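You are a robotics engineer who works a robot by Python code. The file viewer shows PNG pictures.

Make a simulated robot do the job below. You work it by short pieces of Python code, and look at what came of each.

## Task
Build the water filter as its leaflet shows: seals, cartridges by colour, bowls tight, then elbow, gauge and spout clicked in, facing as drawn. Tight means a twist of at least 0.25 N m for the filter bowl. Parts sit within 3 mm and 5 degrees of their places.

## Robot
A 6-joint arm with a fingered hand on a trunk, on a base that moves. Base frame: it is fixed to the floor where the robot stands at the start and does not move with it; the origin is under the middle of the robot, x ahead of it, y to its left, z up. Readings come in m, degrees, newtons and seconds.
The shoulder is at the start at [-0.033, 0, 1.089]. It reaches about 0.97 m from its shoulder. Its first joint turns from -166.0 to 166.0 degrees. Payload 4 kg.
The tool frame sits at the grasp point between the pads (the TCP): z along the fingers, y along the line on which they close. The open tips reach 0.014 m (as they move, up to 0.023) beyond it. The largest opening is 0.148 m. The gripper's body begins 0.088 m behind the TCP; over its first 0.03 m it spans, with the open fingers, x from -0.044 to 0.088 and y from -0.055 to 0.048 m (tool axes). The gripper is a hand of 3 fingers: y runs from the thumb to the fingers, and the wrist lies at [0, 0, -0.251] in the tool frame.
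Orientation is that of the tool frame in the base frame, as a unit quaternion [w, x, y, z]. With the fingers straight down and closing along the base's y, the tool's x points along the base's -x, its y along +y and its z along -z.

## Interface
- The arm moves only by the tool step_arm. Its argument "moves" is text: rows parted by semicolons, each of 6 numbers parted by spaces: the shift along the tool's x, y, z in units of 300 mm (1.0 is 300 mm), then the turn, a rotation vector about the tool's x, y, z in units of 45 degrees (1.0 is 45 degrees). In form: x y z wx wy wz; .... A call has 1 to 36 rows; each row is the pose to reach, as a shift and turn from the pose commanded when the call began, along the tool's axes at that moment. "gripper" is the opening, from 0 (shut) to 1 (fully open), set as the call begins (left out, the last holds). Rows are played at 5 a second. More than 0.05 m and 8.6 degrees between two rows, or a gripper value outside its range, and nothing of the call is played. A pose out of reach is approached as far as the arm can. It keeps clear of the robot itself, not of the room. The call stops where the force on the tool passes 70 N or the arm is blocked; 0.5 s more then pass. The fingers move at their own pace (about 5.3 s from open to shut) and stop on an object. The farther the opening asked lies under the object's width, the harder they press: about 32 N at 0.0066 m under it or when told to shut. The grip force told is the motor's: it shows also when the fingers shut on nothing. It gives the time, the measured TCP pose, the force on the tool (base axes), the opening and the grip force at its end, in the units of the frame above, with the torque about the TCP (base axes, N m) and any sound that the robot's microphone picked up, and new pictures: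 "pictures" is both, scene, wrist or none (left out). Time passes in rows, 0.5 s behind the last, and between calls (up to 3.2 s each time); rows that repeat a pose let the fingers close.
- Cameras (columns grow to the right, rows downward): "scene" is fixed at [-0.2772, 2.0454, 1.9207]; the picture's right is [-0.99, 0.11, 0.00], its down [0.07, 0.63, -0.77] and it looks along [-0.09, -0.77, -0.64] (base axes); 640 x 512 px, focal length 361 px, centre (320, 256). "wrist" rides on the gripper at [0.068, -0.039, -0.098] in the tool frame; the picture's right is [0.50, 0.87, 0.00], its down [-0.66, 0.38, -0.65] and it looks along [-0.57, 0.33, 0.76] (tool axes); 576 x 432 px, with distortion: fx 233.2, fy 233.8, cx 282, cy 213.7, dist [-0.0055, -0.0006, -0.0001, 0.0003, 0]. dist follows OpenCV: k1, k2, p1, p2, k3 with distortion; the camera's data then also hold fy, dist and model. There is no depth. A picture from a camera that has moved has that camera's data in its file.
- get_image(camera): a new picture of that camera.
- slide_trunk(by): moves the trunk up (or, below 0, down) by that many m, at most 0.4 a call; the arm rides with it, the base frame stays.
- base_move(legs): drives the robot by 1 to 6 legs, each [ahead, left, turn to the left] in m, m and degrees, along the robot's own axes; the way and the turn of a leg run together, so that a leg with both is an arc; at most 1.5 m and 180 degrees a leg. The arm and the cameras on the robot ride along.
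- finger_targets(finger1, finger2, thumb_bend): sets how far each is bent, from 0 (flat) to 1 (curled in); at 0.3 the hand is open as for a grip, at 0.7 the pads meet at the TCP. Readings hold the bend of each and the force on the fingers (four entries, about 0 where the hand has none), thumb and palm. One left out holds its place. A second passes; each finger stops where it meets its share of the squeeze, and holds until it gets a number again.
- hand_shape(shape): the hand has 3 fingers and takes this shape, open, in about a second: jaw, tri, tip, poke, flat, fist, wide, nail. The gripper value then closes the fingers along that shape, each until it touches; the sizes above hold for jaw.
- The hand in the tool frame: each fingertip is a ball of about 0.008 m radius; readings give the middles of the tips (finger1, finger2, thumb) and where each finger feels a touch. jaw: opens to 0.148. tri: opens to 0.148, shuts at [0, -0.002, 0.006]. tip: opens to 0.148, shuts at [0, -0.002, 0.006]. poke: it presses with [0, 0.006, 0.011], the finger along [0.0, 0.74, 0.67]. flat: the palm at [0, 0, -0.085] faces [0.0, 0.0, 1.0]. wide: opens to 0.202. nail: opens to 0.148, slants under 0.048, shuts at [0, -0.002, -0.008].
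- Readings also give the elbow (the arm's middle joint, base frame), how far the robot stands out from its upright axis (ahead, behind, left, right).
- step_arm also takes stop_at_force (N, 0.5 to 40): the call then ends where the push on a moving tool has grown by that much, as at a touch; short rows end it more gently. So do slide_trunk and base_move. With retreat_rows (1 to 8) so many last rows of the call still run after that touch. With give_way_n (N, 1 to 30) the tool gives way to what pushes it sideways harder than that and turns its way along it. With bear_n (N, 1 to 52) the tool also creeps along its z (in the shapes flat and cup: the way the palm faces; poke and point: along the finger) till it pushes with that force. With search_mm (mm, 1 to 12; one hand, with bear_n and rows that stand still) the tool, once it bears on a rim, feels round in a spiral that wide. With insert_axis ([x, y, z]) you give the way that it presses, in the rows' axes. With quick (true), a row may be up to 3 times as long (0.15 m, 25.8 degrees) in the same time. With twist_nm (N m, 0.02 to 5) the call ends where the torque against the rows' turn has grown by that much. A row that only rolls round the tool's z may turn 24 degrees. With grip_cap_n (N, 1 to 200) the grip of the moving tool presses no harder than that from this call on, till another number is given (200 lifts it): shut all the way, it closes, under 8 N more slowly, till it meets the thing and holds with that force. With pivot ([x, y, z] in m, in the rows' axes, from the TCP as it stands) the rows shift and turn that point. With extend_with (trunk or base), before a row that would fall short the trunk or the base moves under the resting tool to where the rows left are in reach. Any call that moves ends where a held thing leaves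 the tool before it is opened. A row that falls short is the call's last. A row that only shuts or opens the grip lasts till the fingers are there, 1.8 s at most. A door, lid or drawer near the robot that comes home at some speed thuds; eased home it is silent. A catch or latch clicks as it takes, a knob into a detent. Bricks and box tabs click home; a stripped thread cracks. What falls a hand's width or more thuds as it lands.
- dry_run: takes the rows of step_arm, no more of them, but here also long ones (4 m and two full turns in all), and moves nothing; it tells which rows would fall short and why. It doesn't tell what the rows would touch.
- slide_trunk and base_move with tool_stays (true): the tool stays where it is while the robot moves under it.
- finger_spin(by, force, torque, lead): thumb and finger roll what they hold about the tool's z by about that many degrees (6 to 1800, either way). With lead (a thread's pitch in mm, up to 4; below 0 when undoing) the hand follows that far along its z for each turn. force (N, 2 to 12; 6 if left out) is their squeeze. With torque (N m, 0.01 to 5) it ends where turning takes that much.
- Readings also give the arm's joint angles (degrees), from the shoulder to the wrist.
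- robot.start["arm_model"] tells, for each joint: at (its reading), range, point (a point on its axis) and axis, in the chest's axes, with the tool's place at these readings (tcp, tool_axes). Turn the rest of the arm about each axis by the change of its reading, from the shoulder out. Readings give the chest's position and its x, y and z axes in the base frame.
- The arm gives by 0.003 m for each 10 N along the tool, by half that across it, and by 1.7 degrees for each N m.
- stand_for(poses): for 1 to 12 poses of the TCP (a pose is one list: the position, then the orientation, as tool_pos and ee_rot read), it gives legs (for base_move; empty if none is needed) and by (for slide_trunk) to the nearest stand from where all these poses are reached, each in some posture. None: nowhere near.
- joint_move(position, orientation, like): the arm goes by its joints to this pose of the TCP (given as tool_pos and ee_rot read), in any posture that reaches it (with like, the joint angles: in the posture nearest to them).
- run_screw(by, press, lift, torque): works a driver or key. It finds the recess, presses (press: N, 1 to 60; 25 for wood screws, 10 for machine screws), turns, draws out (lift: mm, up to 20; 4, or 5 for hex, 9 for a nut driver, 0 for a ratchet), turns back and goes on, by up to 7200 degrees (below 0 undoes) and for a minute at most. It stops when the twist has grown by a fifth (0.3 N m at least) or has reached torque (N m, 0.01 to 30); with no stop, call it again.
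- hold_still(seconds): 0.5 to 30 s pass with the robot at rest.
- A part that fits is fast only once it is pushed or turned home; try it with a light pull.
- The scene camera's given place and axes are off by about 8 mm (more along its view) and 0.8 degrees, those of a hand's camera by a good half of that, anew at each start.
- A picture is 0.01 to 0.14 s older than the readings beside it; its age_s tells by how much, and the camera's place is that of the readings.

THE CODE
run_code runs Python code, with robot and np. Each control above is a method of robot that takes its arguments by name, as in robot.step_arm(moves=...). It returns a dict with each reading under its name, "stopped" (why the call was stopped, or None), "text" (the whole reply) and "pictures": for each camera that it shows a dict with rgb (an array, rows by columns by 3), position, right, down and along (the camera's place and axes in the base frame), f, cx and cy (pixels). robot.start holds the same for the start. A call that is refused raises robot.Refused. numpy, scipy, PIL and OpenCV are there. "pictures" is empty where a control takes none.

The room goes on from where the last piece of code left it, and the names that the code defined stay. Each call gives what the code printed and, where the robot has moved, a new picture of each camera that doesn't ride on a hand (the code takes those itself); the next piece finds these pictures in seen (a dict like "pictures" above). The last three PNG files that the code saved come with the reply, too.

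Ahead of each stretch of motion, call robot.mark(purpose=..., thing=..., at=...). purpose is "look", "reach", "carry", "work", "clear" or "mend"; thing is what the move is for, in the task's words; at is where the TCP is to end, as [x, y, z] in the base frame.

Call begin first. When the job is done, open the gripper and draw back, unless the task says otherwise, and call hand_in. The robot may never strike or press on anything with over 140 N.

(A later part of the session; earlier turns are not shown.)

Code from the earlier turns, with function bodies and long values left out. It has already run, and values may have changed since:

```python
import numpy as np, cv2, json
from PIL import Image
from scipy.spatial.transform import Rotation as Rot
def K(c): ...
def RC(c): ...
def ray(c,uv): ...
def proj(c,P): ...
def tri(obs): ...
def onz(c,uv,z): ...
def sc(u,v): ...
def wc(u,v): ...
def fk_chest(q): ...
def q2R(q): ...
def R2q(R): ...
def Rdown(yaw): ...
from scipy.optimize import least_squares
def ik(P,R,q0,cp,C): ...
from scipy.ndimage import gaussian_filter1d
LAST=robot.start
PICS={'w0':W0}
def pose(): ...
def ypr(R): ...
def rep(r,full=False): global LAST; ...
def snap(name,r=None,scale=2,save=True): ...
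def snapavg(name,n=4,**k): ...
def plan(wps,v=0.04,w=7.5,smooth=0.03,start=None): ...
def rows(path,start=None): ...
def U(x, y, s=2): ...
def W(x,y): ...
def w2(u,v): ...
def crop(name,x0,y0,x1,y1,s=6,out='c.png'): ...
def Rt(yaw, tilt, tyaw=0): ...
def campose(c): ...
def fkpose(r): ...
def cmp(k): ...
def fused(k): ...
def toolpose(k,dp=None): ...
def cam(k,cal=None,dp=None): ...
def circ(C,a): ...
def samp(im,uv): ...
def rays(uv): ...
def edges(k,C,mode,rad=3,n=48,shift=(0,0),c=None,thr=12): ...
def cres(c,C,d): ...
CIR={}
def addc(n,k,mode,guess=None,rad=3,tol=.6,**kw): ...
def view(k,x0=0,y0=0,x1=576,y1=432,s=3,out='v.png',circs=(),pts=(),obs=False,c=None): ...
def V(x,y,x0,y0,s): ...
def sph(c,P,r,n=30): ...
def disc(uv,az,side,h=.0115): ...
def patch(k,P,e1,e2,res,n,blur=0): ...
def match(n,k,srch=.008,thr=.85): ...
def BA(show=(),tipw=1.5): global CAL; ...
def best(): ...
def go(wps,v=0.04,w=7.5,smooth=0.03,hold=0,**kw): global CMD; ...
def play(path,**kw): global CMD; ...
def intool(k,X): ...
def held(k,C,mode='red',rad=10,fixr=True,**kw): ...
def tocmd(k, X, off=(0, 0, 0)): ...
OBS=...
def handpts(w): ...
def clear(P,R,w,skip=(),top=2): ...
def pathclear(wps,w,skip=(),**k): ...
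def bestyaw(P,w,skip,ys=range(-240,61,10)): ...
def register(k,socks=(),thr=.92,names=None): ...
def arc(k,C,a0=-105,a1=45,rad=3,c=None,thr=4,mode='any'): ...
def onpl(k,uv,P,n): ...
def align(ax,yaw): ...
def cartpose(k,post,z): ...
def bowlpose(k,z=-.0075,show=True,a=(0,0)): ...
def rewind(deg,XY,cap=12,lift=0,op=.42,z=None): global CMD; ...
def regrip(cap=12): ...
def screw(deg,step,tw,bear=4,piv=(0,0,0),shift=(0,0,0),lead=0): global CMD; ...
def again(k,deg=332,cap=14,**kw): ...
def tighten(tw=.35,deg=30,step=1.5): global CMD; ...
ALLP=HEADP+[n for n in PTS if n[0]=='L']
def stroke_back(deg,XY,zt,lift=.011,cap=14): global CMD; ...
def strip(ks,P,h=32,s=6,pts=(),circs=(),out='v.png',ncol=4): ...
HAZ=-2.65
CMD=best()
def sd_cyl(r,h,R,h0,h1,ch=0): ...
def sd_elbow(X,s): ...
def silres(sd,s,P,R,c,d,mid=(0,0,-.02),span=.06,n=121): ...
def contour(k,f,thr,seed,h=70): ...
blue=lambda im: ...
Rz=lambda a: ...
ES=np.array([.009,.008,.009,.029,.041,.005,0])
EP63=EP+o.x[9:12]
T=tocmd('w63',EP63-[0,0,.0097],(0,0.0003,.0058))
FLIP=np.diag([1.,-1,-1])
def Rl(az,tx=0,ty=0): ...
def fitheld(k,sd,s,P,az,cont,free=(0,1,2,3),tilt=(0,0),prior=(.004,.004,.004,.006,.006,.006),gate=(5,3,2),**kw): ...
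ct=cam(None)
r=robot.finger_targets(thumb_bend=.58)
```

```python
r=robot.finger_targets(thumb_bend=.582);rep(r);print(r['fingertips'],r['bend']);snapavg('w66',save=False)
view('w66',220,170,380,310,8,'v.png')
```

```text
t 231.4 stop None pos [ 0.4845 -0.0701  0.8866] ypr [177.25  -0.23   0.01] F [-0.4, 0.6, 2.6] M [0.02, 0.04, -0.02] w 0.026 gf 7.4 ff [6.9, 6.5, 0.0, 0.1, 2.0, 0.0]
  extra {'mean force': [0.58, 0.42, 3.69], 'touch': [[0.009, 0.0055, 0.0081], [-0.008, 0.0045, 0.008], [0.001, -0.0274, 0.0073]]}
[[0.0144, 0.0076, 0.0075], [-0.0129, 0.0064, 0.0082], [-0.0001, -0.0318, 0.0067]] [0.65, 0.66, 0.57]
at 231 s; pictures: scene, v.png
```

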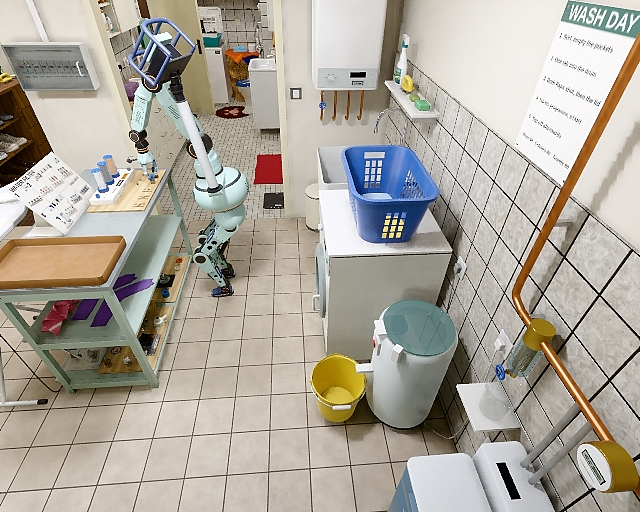

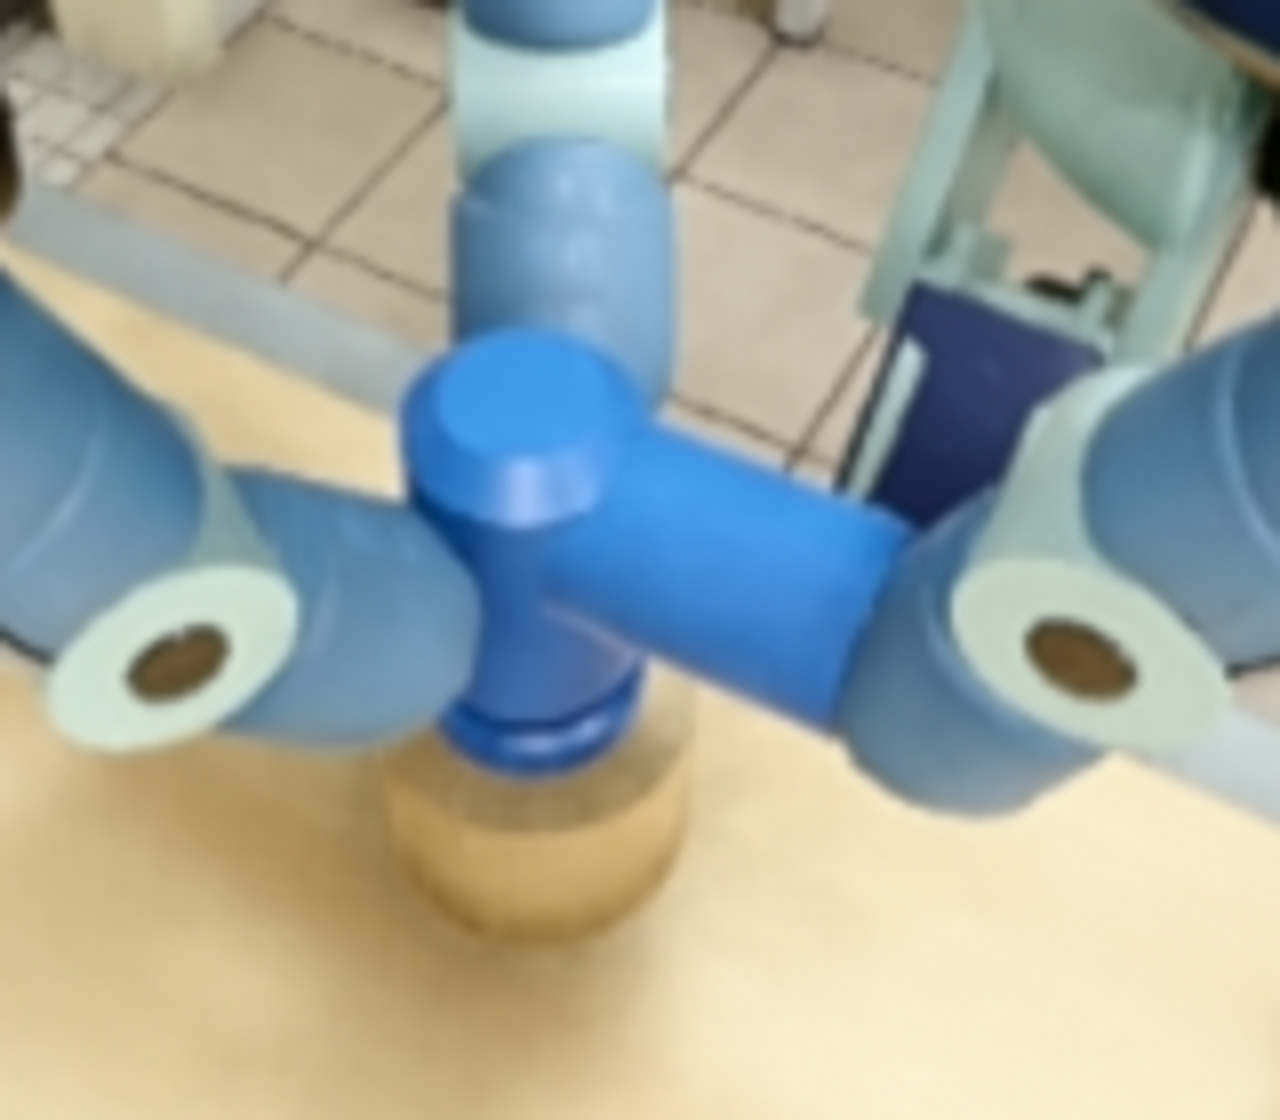

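```python
for n in('elbow','elbow_m'): OBS.pop(n)
S=CIR['sockIn'][:3];print(S)
robot.mark(purpose='carry',thing='elbow',at=[S[0],S[1],.925])
P=CMD[0];r=go([(P+[0,0,.032],None)],v=.008,grip_cap_n=40);print(r['fingertips'],r['bend']);snapavg('w67',save=False)
view('w67',220,170,380,310,8,'v.png')
```

```text
[0.72   0.1473 0.8859]
t 232.9 stop None pos [ 0.4845 -0.0704  0.9163] ypr [177.25  -0.23   0.01] F [-0.5, -0.7, 0.3] M [-0.01, 0.02, -0.05] w 0.0245 gf 11.1 ff [7.6, 7.2, 0.1, 0.0, 6.7, 0.0]
  extra {'touch': [[0.0089, 0.0081, 0.0089], [-0.0081, 0.0066, 0.0089], [0.0003, -0.0238, 0.007]], "joints allow a turn about the tool's z of": [90.0, -250.0]}
  best [ 0.4834 -0.0708  0.9157] best-cmd [-0.9 -1.3  0.1] [ 0.02  0.18 -0.08]
[[0.0142, 0.0094, 0.0093], [-0.0127, 0.0078, 0.0091], [0.0001, -0.0279, 0.0071]] [0.64, 0.65, 0.6]
at 233 s; pictures: scene, v.png
```

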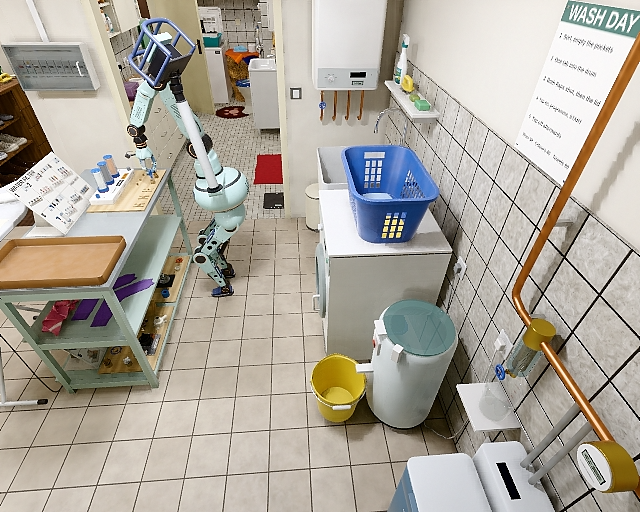

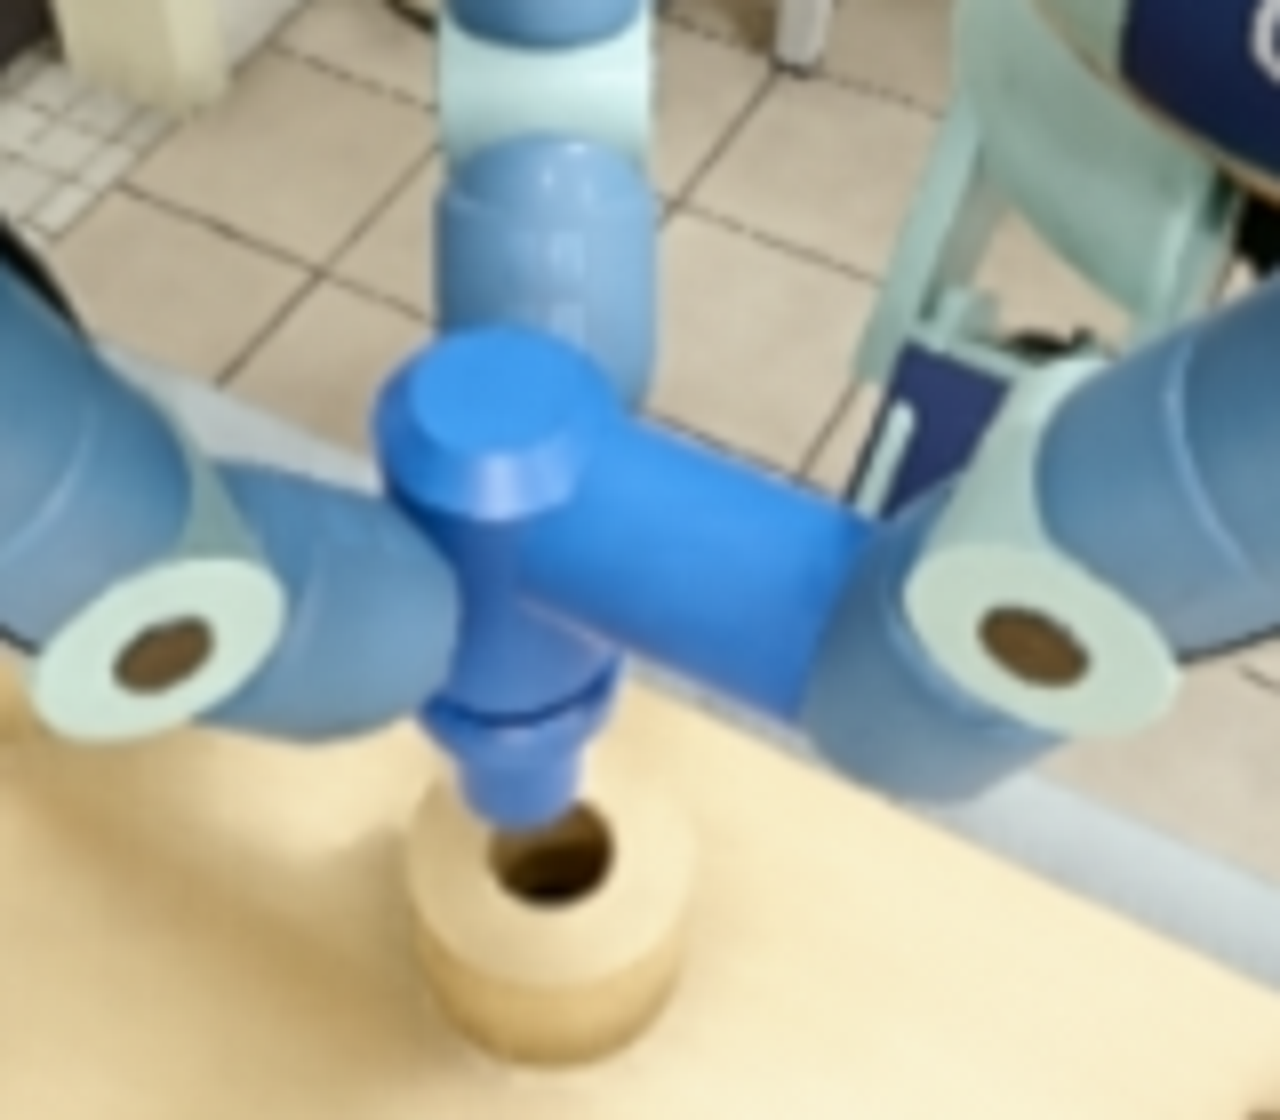

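```python
def modelcont(sd,s,P,R,c,h=60,mid=(0,0,-.02),step=1.,**kw):
    u,v=proj(c,P+R@np.array(mid))[0];g=np.arange(-h,h+.01,step);uv=np.stack(np.meshgrid(u+g,v+g),-1)
    f=np.concatenate([silres(sd,s,P,R,c,rays(q),mid=mid,**kw) for q in np.array_split(uv.reshape(-1,2),8)]).reshape(len(g),len(g))
    F=cv2.resize(f.astype(np.float32),None,fx=6,fy=6,interpolation=cv2.INTER_LINEAR)
    cs,_=cv2.findContours((F<0).astype(np.uint8),cv2.RETR_LIST,cv2.CHAIN_APPROX_NONE);p=np.vstack([q[::8,0] for q in cs])
    gy,gx=np.gradient(cv2.GaussianBlur(F,(0,0),4));nn=np.c_[gx[p[:,1],p[:,0]],gy[p[:,1],p[:,0]]];nn/=np.linalg.norm(nn,axis=1)[:,None]+1e-9
    return ((p+.5)/6-.5)*step+[u-h,v-h],nn
def snapedge(k,p,nn,rad=2.5,thr=9):
    im=PICS[k]['rgb'].astype(float);s=np.arange(-rad-1,rad+1.01,.1);uv=p[:,None]+s[None,:,None]*nn[:,None]
    pr=np.stack([samp(im[...,i],uv) for i in range(3)],-1);g=np.linalg.norm(gaussian_filter1d(pr,5,axis=1,order=1)*10,axis=2)[:,10:-10]
    j=g.argmax(1);ok=(g.max(1)>thr)&(j>0)&(j<g.shape[1]-1);return (p+nn*s[10+j][:,None])[ok]
def track(k,sd,s,P,a,free=(0,1,2,3,4,5),box=(220,170,380,310,8),keep=None,h=60,prior=(.004,.004,.002,.006,.003,.003),rads=(3.5,2),**kw):
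    c=cam(None)
    for rad in rads:
        p,nn=modelcont(sd,s,np.array(P),Rl(*a),c,h,**kw);e=snapedge(k,p,nn,rad)
        if keep: e=e[keep(e)]
        P,a=fitheld(k,sd,s,P,a[0],e,free,a[1:],prior,gate=(rad+1,1.0),**kw)
    p,_=modelcont(sd,s,P,Rl(*a),c,h,**kw);x0,y0,x1,y1,sc_=box
    im=np.array(Image.fromarray(PICS[k]['rgb']).rotate(180).crop((x0,y0,x1,y1)).resize(((x1-x0)*sc_,(y1-y0)*sc_),Image.BICUBIC))
    for q,col in((p,(0,255,0)),(e,(255,0,0))):
        for uv in q: cv2.circle(im,(int(round((575-uv[0]-x0+.5)*sc_-.5)),int(round((431-uv[1]-y0+.5)*sc_-.5))),1,col,-1)
    Image.fromarray(im).save('v_'+k+'.png');return P,a
ES=np.array([.009,.008,.0097,.028,.0385,.0057,0]);print('standing');P0_,a0_=track('w64',sd_elbow,ES,[0.0003,.0016,-.003],(-91,0,0))
ES[6]=.0195;Pe,ae=track('w67',sd_elbow,ES,[0.0005,.004,-.001],(-91,0,0))
print('stem tip',Pe+Rl(*ae)@[0,0,-.058])
```

```text
standing
fit P [-0.0002  0.002  -0.0006] az,tilt [-91.9   0.2   0.5] 128 0.17
fit P [-0.0004  0.0022 -0.0004] az,tilt [-91.5   0.4   0.7] 133 0.12
fit P [ 0.0032  0.002  -0.0033] az,tilt [-95.3  -2.7  -3. ] 100 0.31
fit P [ 0.0023  0.0028 -0.0022] az,tilt [-95.3  -2.2  -2.6] 103 0.28
stem tip [-0.0003  0.005   0.0557]
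at 233 s; pictures: v_w64.png, v_w67.png
```

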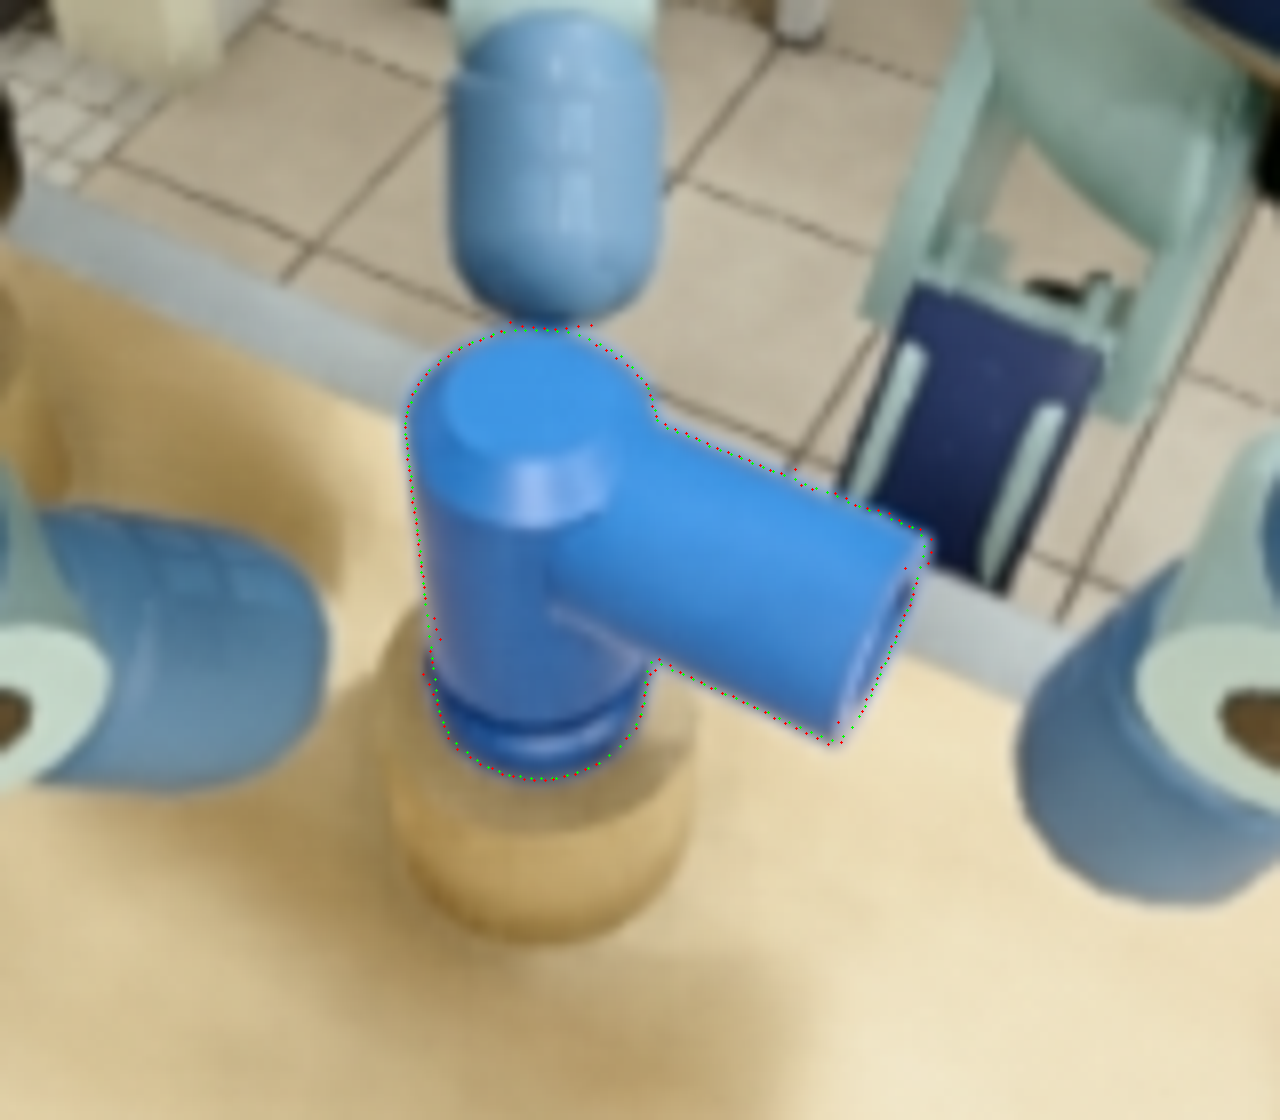

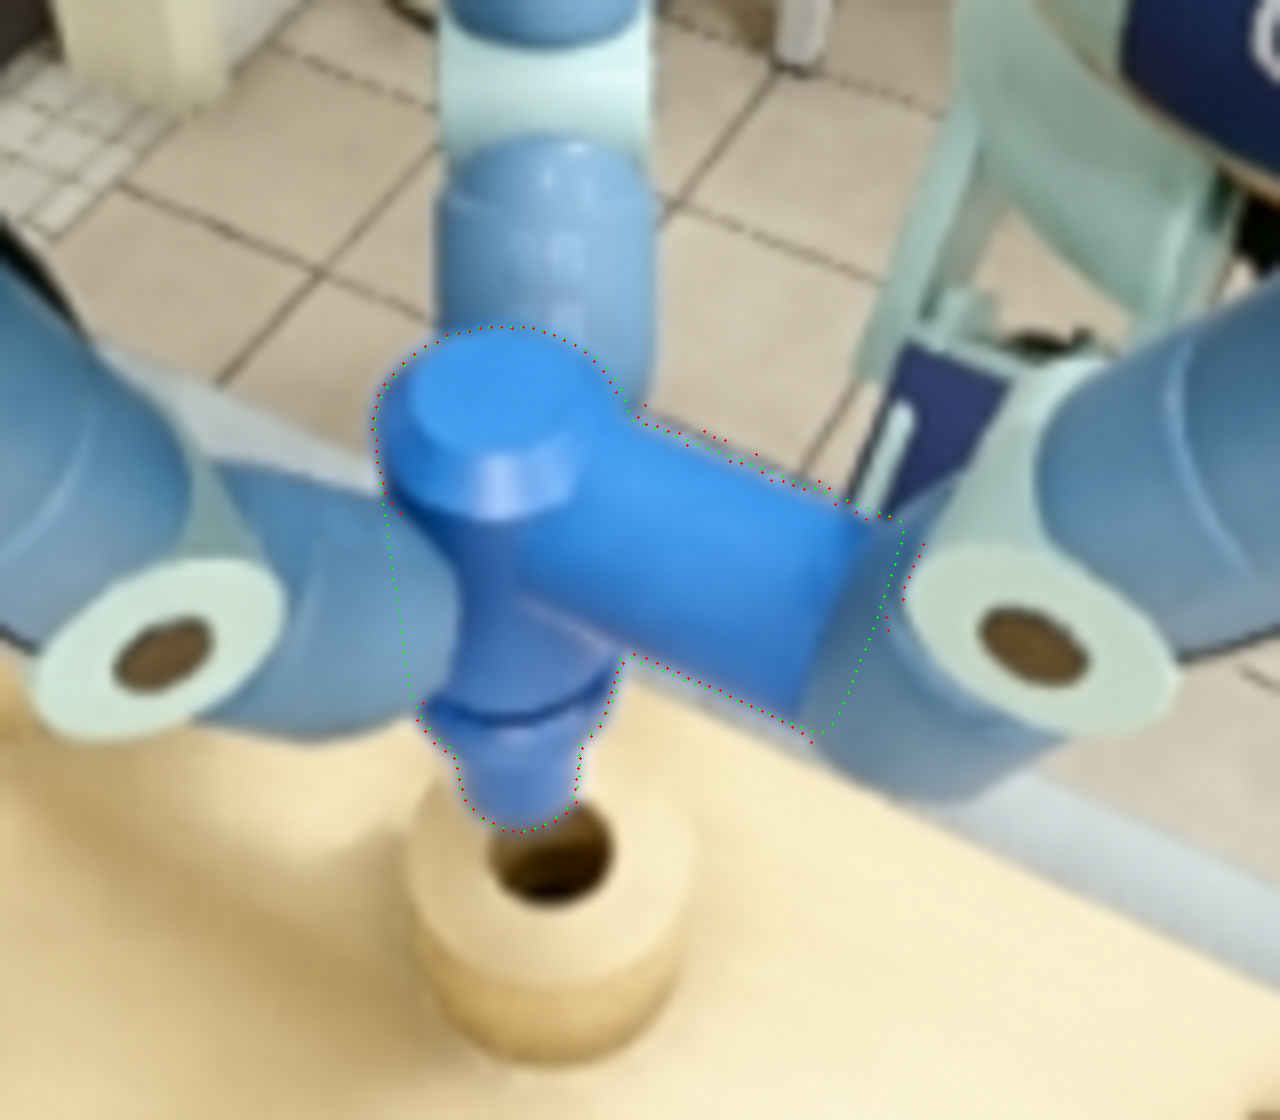

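```python
ES[6]=.0165;Pe,ae=track('w67',sd_elbow,ES,[0.0003,.0044,-.0005],(-91.5,0.4,0.4),free=(0,1,2,3),prior=(.004,.004,.0003,.006,.003,.003))
TIP=Pe+Rl(*ae)@[0,0,-.055];print('stem tip',TIP)
Rp=Rdown(180+HAZ-1);T=S+[-.001,0,.009]-Rp@TIP;P=CMD[0]
wps=[([P[0]+.005,P[1]+.01,.955],None),([.59,.165,.975],None),([T[0],T[1]+.012,.975],Rp),(T,None)]
print(pathclear(wps,.03),clear(T-[0,0,.026],Rp,.03,('sockIn',),3))
go(wps,v=.03,smooth=.02);snapavg('w68',scale=2)
register('w68',names=ALLP,thr=.9);print('sock',intool('w68',S))
Pe,ae=track('w68',sd_elbow,ES,Pe,ae,free=(0,1,2,3),prior=(.004,.004,.0003,.006,.003,.003))
view('w68',250,200,340,310,10,'v.png',circs=[[*S,.006],[*S,.0115]])
```

```text
fit P [-0.0004  0.005   0.0008] az,tilt [-92.7   0.4   0.4] 96 0.21
fit P [-0.0006  0.0052  0.001 ] az,tilt [-92.7   0.4   0.4] 106 0.19
stem tip [-0.0002  0.0048  0.056 ]
(34.2, 'bowlL') [(22.6, 'bowlL'), (57.1, 'bossL'), (63.3, 'postL')]
t 236.6 stop None pos [0.7216 0.1534 0.9513] ypr [176.33  -0.13  -0.34] F [0.1, 0.7, 1.1] M [0.01, 0.02, 0.0] w 0.0245 gf 10.7 ff [7.6, 7.2, 0.0, 0.0, 6.7, 0.1]
  extra {'touch': [[0.0091, 0.0081, 0.0085], [-0.0078, 0.0074, 0.0092], [0.0, -0.0245, 0.0066]], "joints allow a turn about the tool's z of": [60.0, -280.0]}
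  best [0.7202 0.1524 0.9502] best-cmd [ 0.7  0.3 -0.7] [ 0.32  0.18 -0.03]
{'H1': 0.95, 'L1': 0.98, 'L2': 0.98}
w68 dp [1.9 1.5 0. ] [0.01 0.01 0.03] res [ 0.1  0.5  0.  -0.1 -0.1 -0.2]
sock [-0.002   0.0075  0.064 ]
fit P [-0.0007  0.0053  0.0012] az,tilt [-92.1   0.4   0.4] 95 0.14
fit P [-0.0008  0.0054  0.0015] az,tilt [-92.3   0.4   0.4] 106 0.17
at 237 s; pictures: scene, w68.png, v_w68.png, v.png
```

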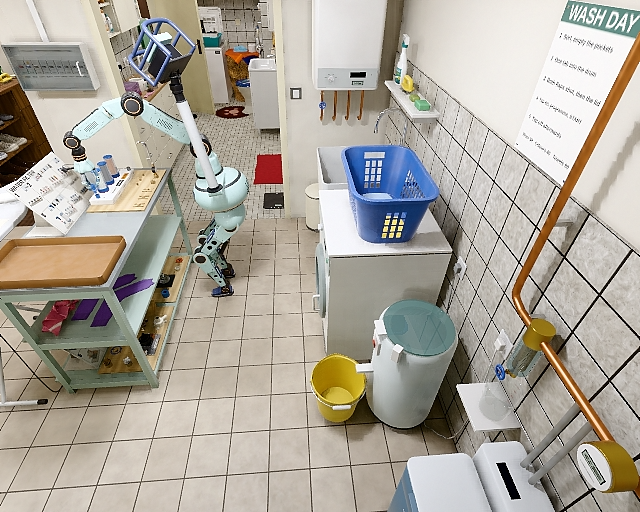

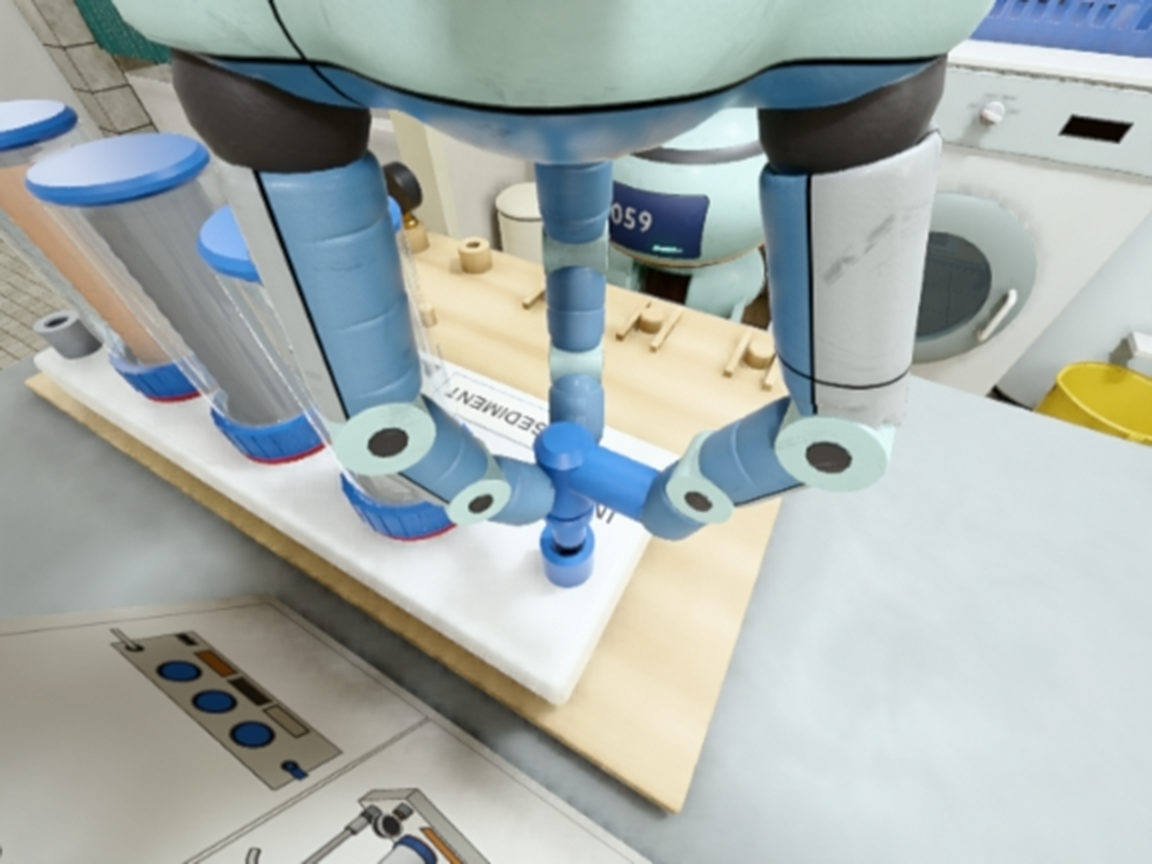

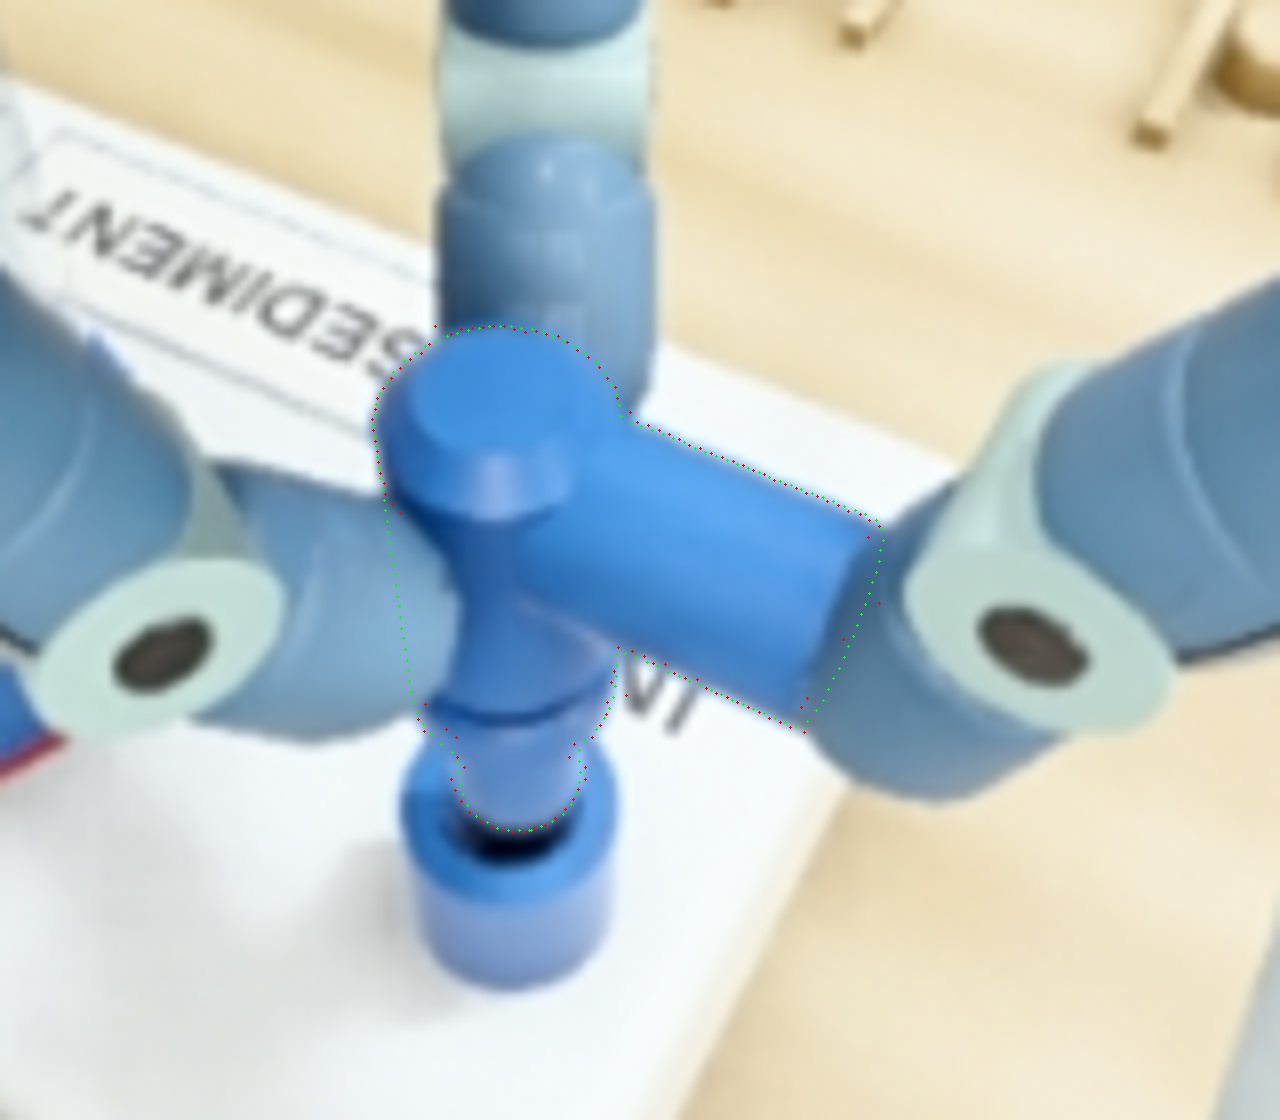

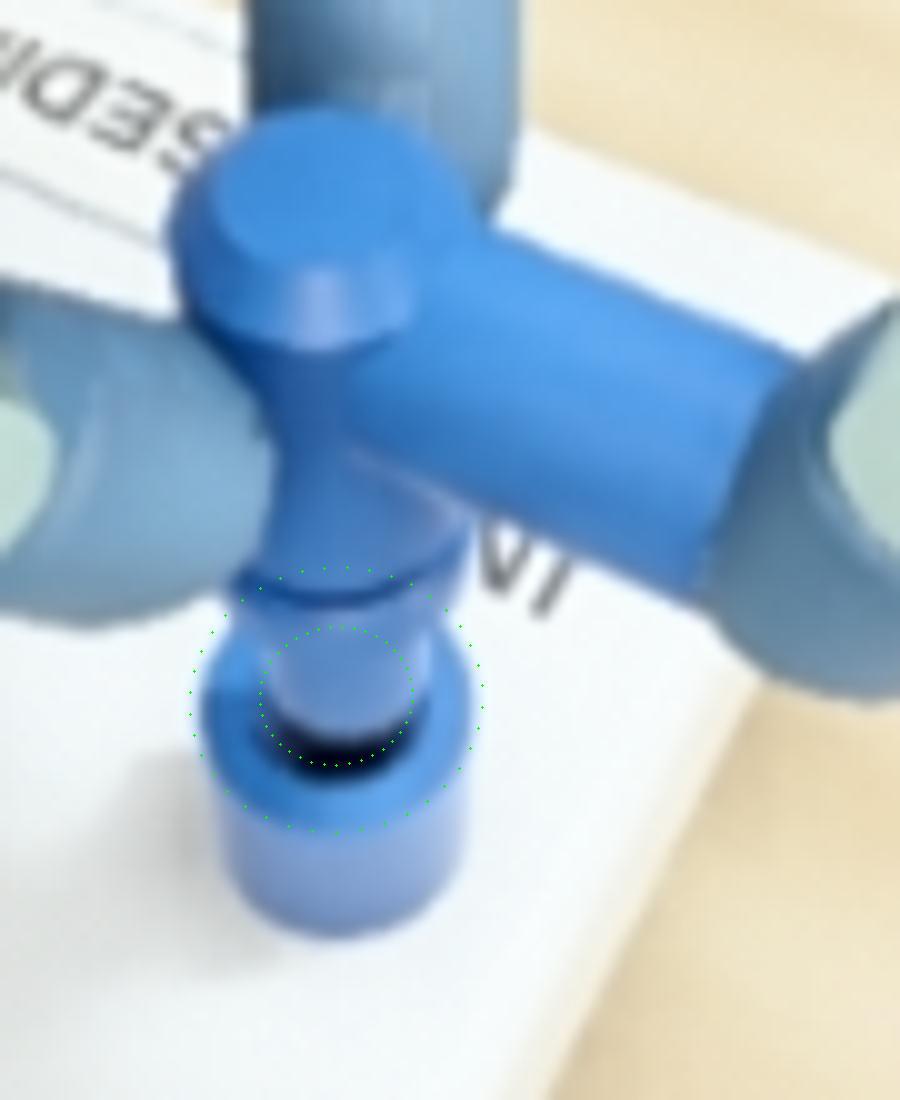

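```python
sk=onz(cam(None),V(336,706,250,200,10),.064);print(sk)
TIP=np.array([0.0001,.0046,.0555]);P,R=CMD;Rn=Rz(-.6)@R
T=P+R@sk-Rn@TIP;print(T-P);z0=best()[0][2]
r=go([(T+[0,0,.002],Rn),(T-[0,0,.019],None)],v=.003,smooth=0,stop_at_force=5);snapavg('w69',save=False);print('sank',z0-best()[0][2]);print(r['text'][-250:])
CMD=(np.r_[T[:2],CMD[0][2]],Rn)
view('w69',220,170,380,310,8,'v.png')
```

```text
[-0.0011  0.0069  0.064 ]
[-0.0013 -0.0022 -0.0085]
t 239.2 stop None pos [0.7181 0.1498 0.9246] ypr [175.87  -0.23   0.01] F [1.5, 2.9, 2.2] M [0.07, -0.05, -0.03] w 0.0245 gf 11.4 ff [7.4, 6.4, 0.0, 0.0, 9.0, 0.0]
  extra {'touch': [[0.0098, 0.0067, 0.009], [-0.0078, 0.0072, 0.009], [0.0002, -0.0244, 0.0083]], "joints allow a turn about the tool's z of": [60.0, -280.0]}
  best [0.7177 0.1491 0.9244] best-cmd [-0.6 -0.8  1. ] [-0.04  0.19  0.09]
sank 0.025842059294371444
avel left (down, up): [-0.241, 0.076]
robot x, y, heading: [0.1823, -0.0003, 0.4]
stands out: [0.638, 0.297, 0.357, 0.26]
chest position: [0.1157, -0.0008, 1.0932]
chest axes: [[0.9871, 0.0015, -0.16], [-0.0015, 1.0, -0.0002], [0.16, 0.0005, 0.9871]]
at 239 s; pictures: scene, v.png
```

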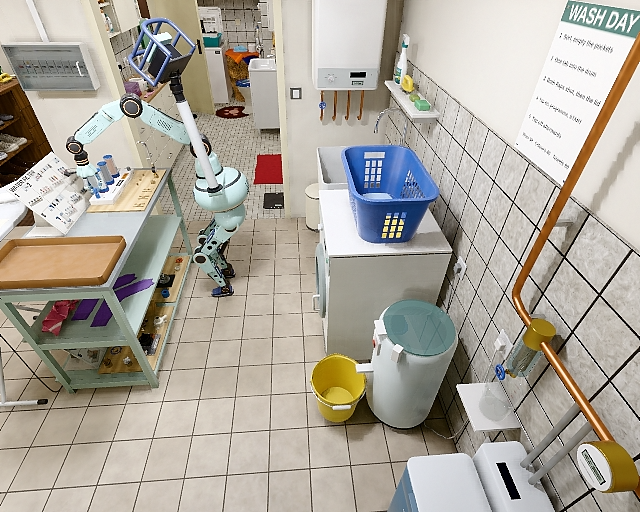

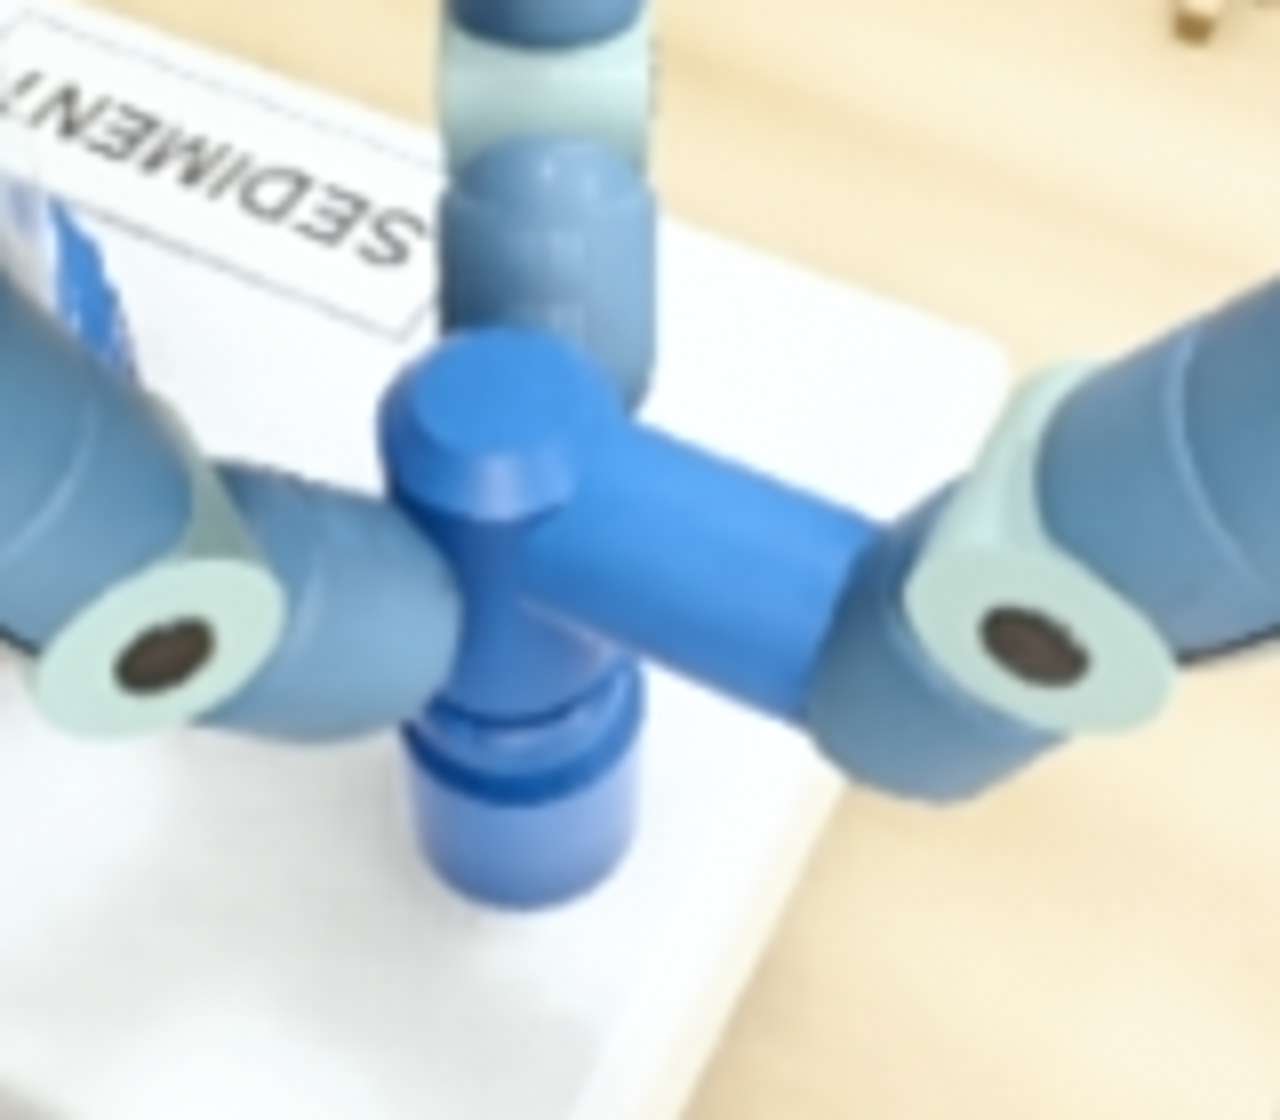

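```python
robot.mark(purpose='work',thing='elbow',at=list(CMD[0]-[0,0,.002]))
z0=best()[0][2];P,R=CMD
r=play([(P+[.0003,.0006,-.0015*i],R) for i in(1,2,3)]);print(r['text']);print('sank',z0-best()[0][2]);snapavg('w70',save=False);view('w70',220,170,380,310,8,'v.png')
```

```text
t 239.9 stop None pos [0.7191 0.1514 0.9239] ypr [175.87  -0.11   0.  ] F [-0.1, 0.8, 5.8] M [0.05, 0.01, 0.01] w 0.0245 gf 11.6 ff [7.9, 7.3, 0.0, 0.1, 8.6, 0.0]
  extra {'touch': [[0.0089, 0.0069, 0.0088], [-0.0076, 0.0076, 0.0093], [-0.0001, -0.0231, 0.0084]], "joints allow a turn about the tool's z of": [60.0, -280.0], 'heard': 'snap'}
  best [0.7184 0.1502 0.9229] best-cmd [-0.2 -0.3  4. ] [-0.06  0.11  0.12]
t: 239.9
tool_pos: [0.7191, 0.1514, 0.9239]
ee_rot: [0.0, 0.999, -0.036, -0.001]
wrist_force: [-0.1, 0.8, 5.8]
moment: [0.05, 0.01, 0.01]
grip_width: 0.0245
gripper_force: 11.6
shape: fingers
bend: [0.64, 0.65, 0.6]
finger forces: [7.9, 7.3, 0.0, 0.1, 8.6, 0.0]
fingertips: [[0.0138, 0.0081, 0.0088], [-0.0127, 0.0078, 0.0091], [0.0001, -0.0279, 0.0071]]
touch: [[0.0089, 0.0069, 0.0088], [-0.0076, 0.0076, 0.0093], [-0.0001, -0.0231, 0.0084]]
joint angles: [-15.2, 34.5, 0.0, 80.3, -3.0, 56.5, 110.9]
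elbow: [0.4244, 0.0644, 1.3339]
joints allow a turn about the tool's z of: [60.0, -280.0]
trunk travel left (down, up): [-0.241, 0.076]
robot x, y, heading: [0.1823, -0.0003, 0.4]
stands out: [0.638, 0.297, 0.357, 0.26]
chest position: [0.1154, -0.001, 1.0932]
chest axes: [[0.9872, 0.0014, -0.1598], [-0.0015, 1.0, 0.0], [0.1598, 0.0003, 0.9872]]
heard: snap
sank 0.0014572174532841986
at 240 s; pictures: scene, v.png
```

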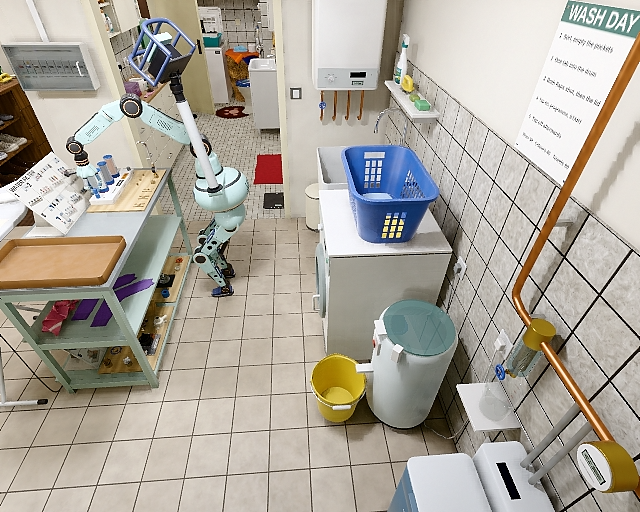

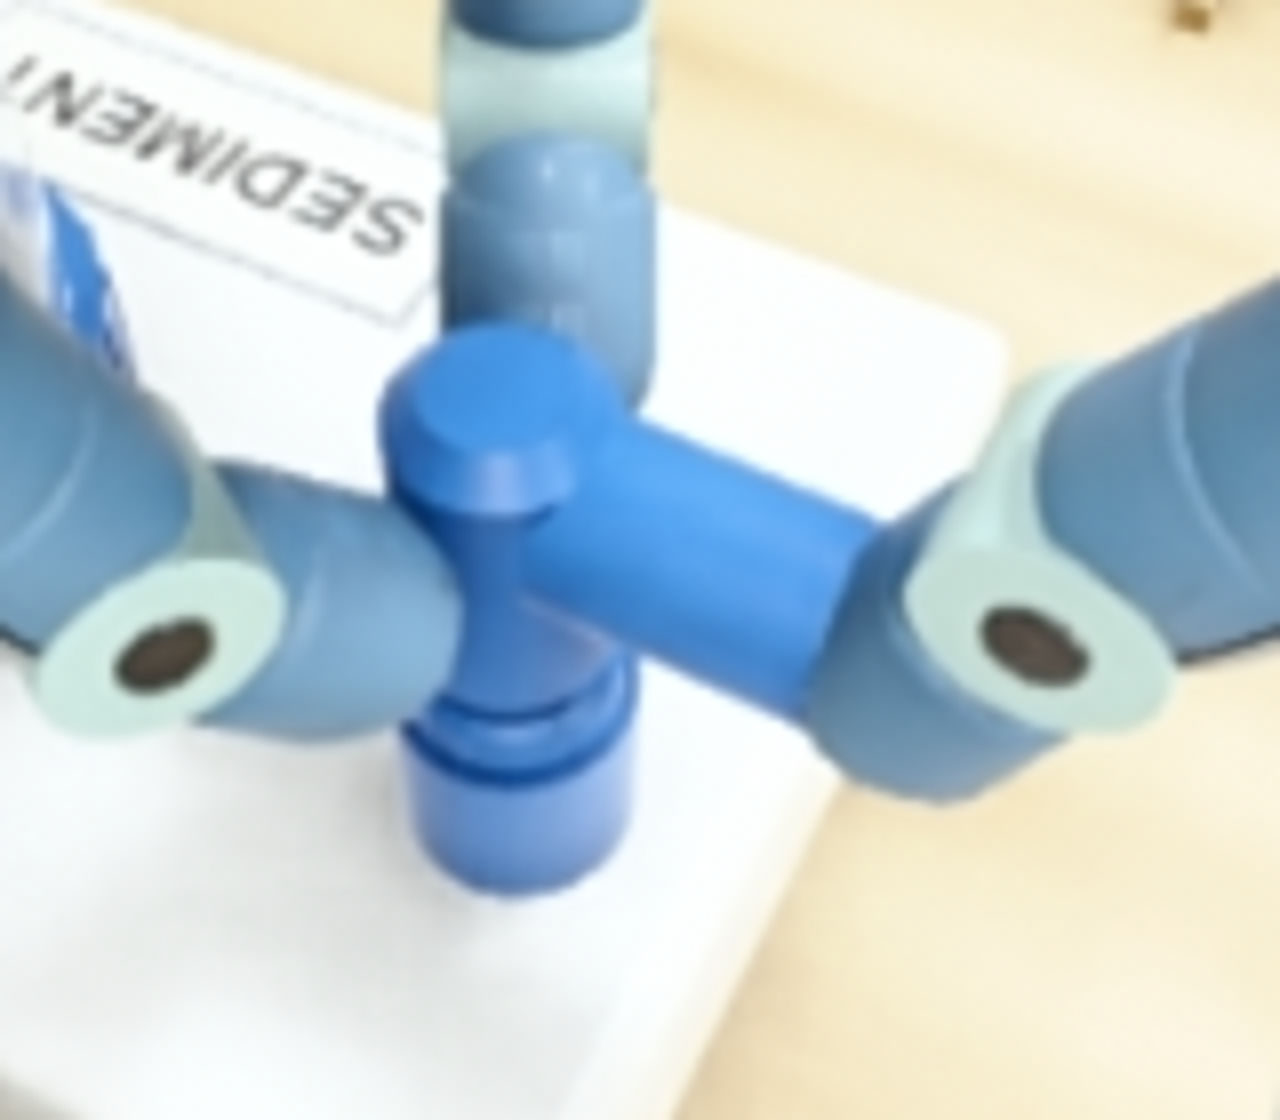

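```python
z0=best()[0][2];P,R=CMD
r=play([(P+[0,0,.002*i],R) for i in(1,2,3)]);print('rose',best()[0][2]-z0);snapavg('w71',save=False);view('w71',220,170,380,310,6,'v.png')
# gauge model from the pictures taken so far
def sd_gauge(X,s):
    rg,tg,rn,hn,rs,Ls=s;r=np.hypot(X[...,0],X[...,1]);z=X[...,2]
    d=sd_cyl(np.hypot(X[...,1],z),X[...,0],rg,-tg/2,tg/2,.0012)
    if rn>0: d=np.minimum(d,sd_cyl(r,z,rn,-hn,-hn+.003,.0005));d=np.minimum(d,sd_cyl(r,z,.005,-hn,0))
    return np.minimum(d,sd_cyl(r,z,rs,-hn-Ls,0,.0007)) if Ls>0 else d
GS=np.array([.02,.02,0,.033,.0036,0]);GP=np.array([.4822,-.1454,.8815]);GA=-2.65
ks=['w19','w20','w25','w26','w36','w58','w59','w63'];dd=np.zeros((len(ks),3))
for it,rad in enumerate((5,3,2)):
    DD={k:rays(snapedge(k,*modelcont(sd_gauge,GS,GP+dd[i],Rz(GA),cam(k),70,mid=(0,0,0),step=1.5,span=.03,n=41),rad,15)) for i,k in enumerate(ks)}
    def f(x):
        s=np.r_[x[4:6],GS[2:]];return np.concatenate([silres(sd_gauge,s,x[:3]+x[6+3*i:9+3*i],Rz(x[3]*1e3),cam(k),DD[k],mid=(0,0,0),span=.03,n=41) for i,k in enumerate(ks)]+[x[6:]/.0005])
    o=least_squares(f,np.r_[GP,GA/1e3,GS[:2],dd.ravel()],x_scale=1e-3,loss='soft_l1',f_scale=.4,max_nfev=20)
    GP=o.x[:3];GA=o.x[3]*1e3;GS[:2]=o.x[4:6];dd=o.x[6:].reshape(-1,3);print(GP,GA,GS,np.median(np.abs(o.fun)))
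strip(['w0','w1','w20','w30','w59','w62','w63','w56'],GP-[0,0,.012],h=40,s=5,out='v2.png',circs=[[*GP[:2],.8485,.007]])
```

```text
t 240.8 stop None pos [0.7194 0.1505 0.925 ] ypr [175.87  -0.22   0.12] F [0.4, 2.7, -0.5] M [0.07, -0.01, -0.05] w 0.0245 gf 11.6 ff [7.1, 6.4, 0.0, 0.1, 8.4, 0.0]
  extra {'touch': [[0.0087, 0.007, 0.0093], [-0.008, 0.0069, 0.0086], [-0.0007, -0.0241, 0.0075]], "joints allow a turn about the tool's z of": [60.0, -280.0]}
  best [0.7182 0.1499 0.924 ] best-cmd [-0.4 -0.6 -0.9] [-0.14  0.23  0.12]
rose 0.0010472719285513632
[ 0.4825 -0.1453  0.8818] -2.5533192341437907 [0.0195 0.0194 0.     0.033  0.0036 0.    ] 0.2110533122729658
[ 0.4826 -0.1452  0.8819] -2.6036081127433133 [0.0195 0.0195 0.     0.033  0.0036 0.    ] 0.2000885244967257
[ 0.4826 -0.1452  0.8821] -2.5707719632600297 [0.0194 0.0194 0.     0.033  0.0036 0.    ] 0.17704675592477842
at 241 s; pictures: scene, v.png, v2.png
```

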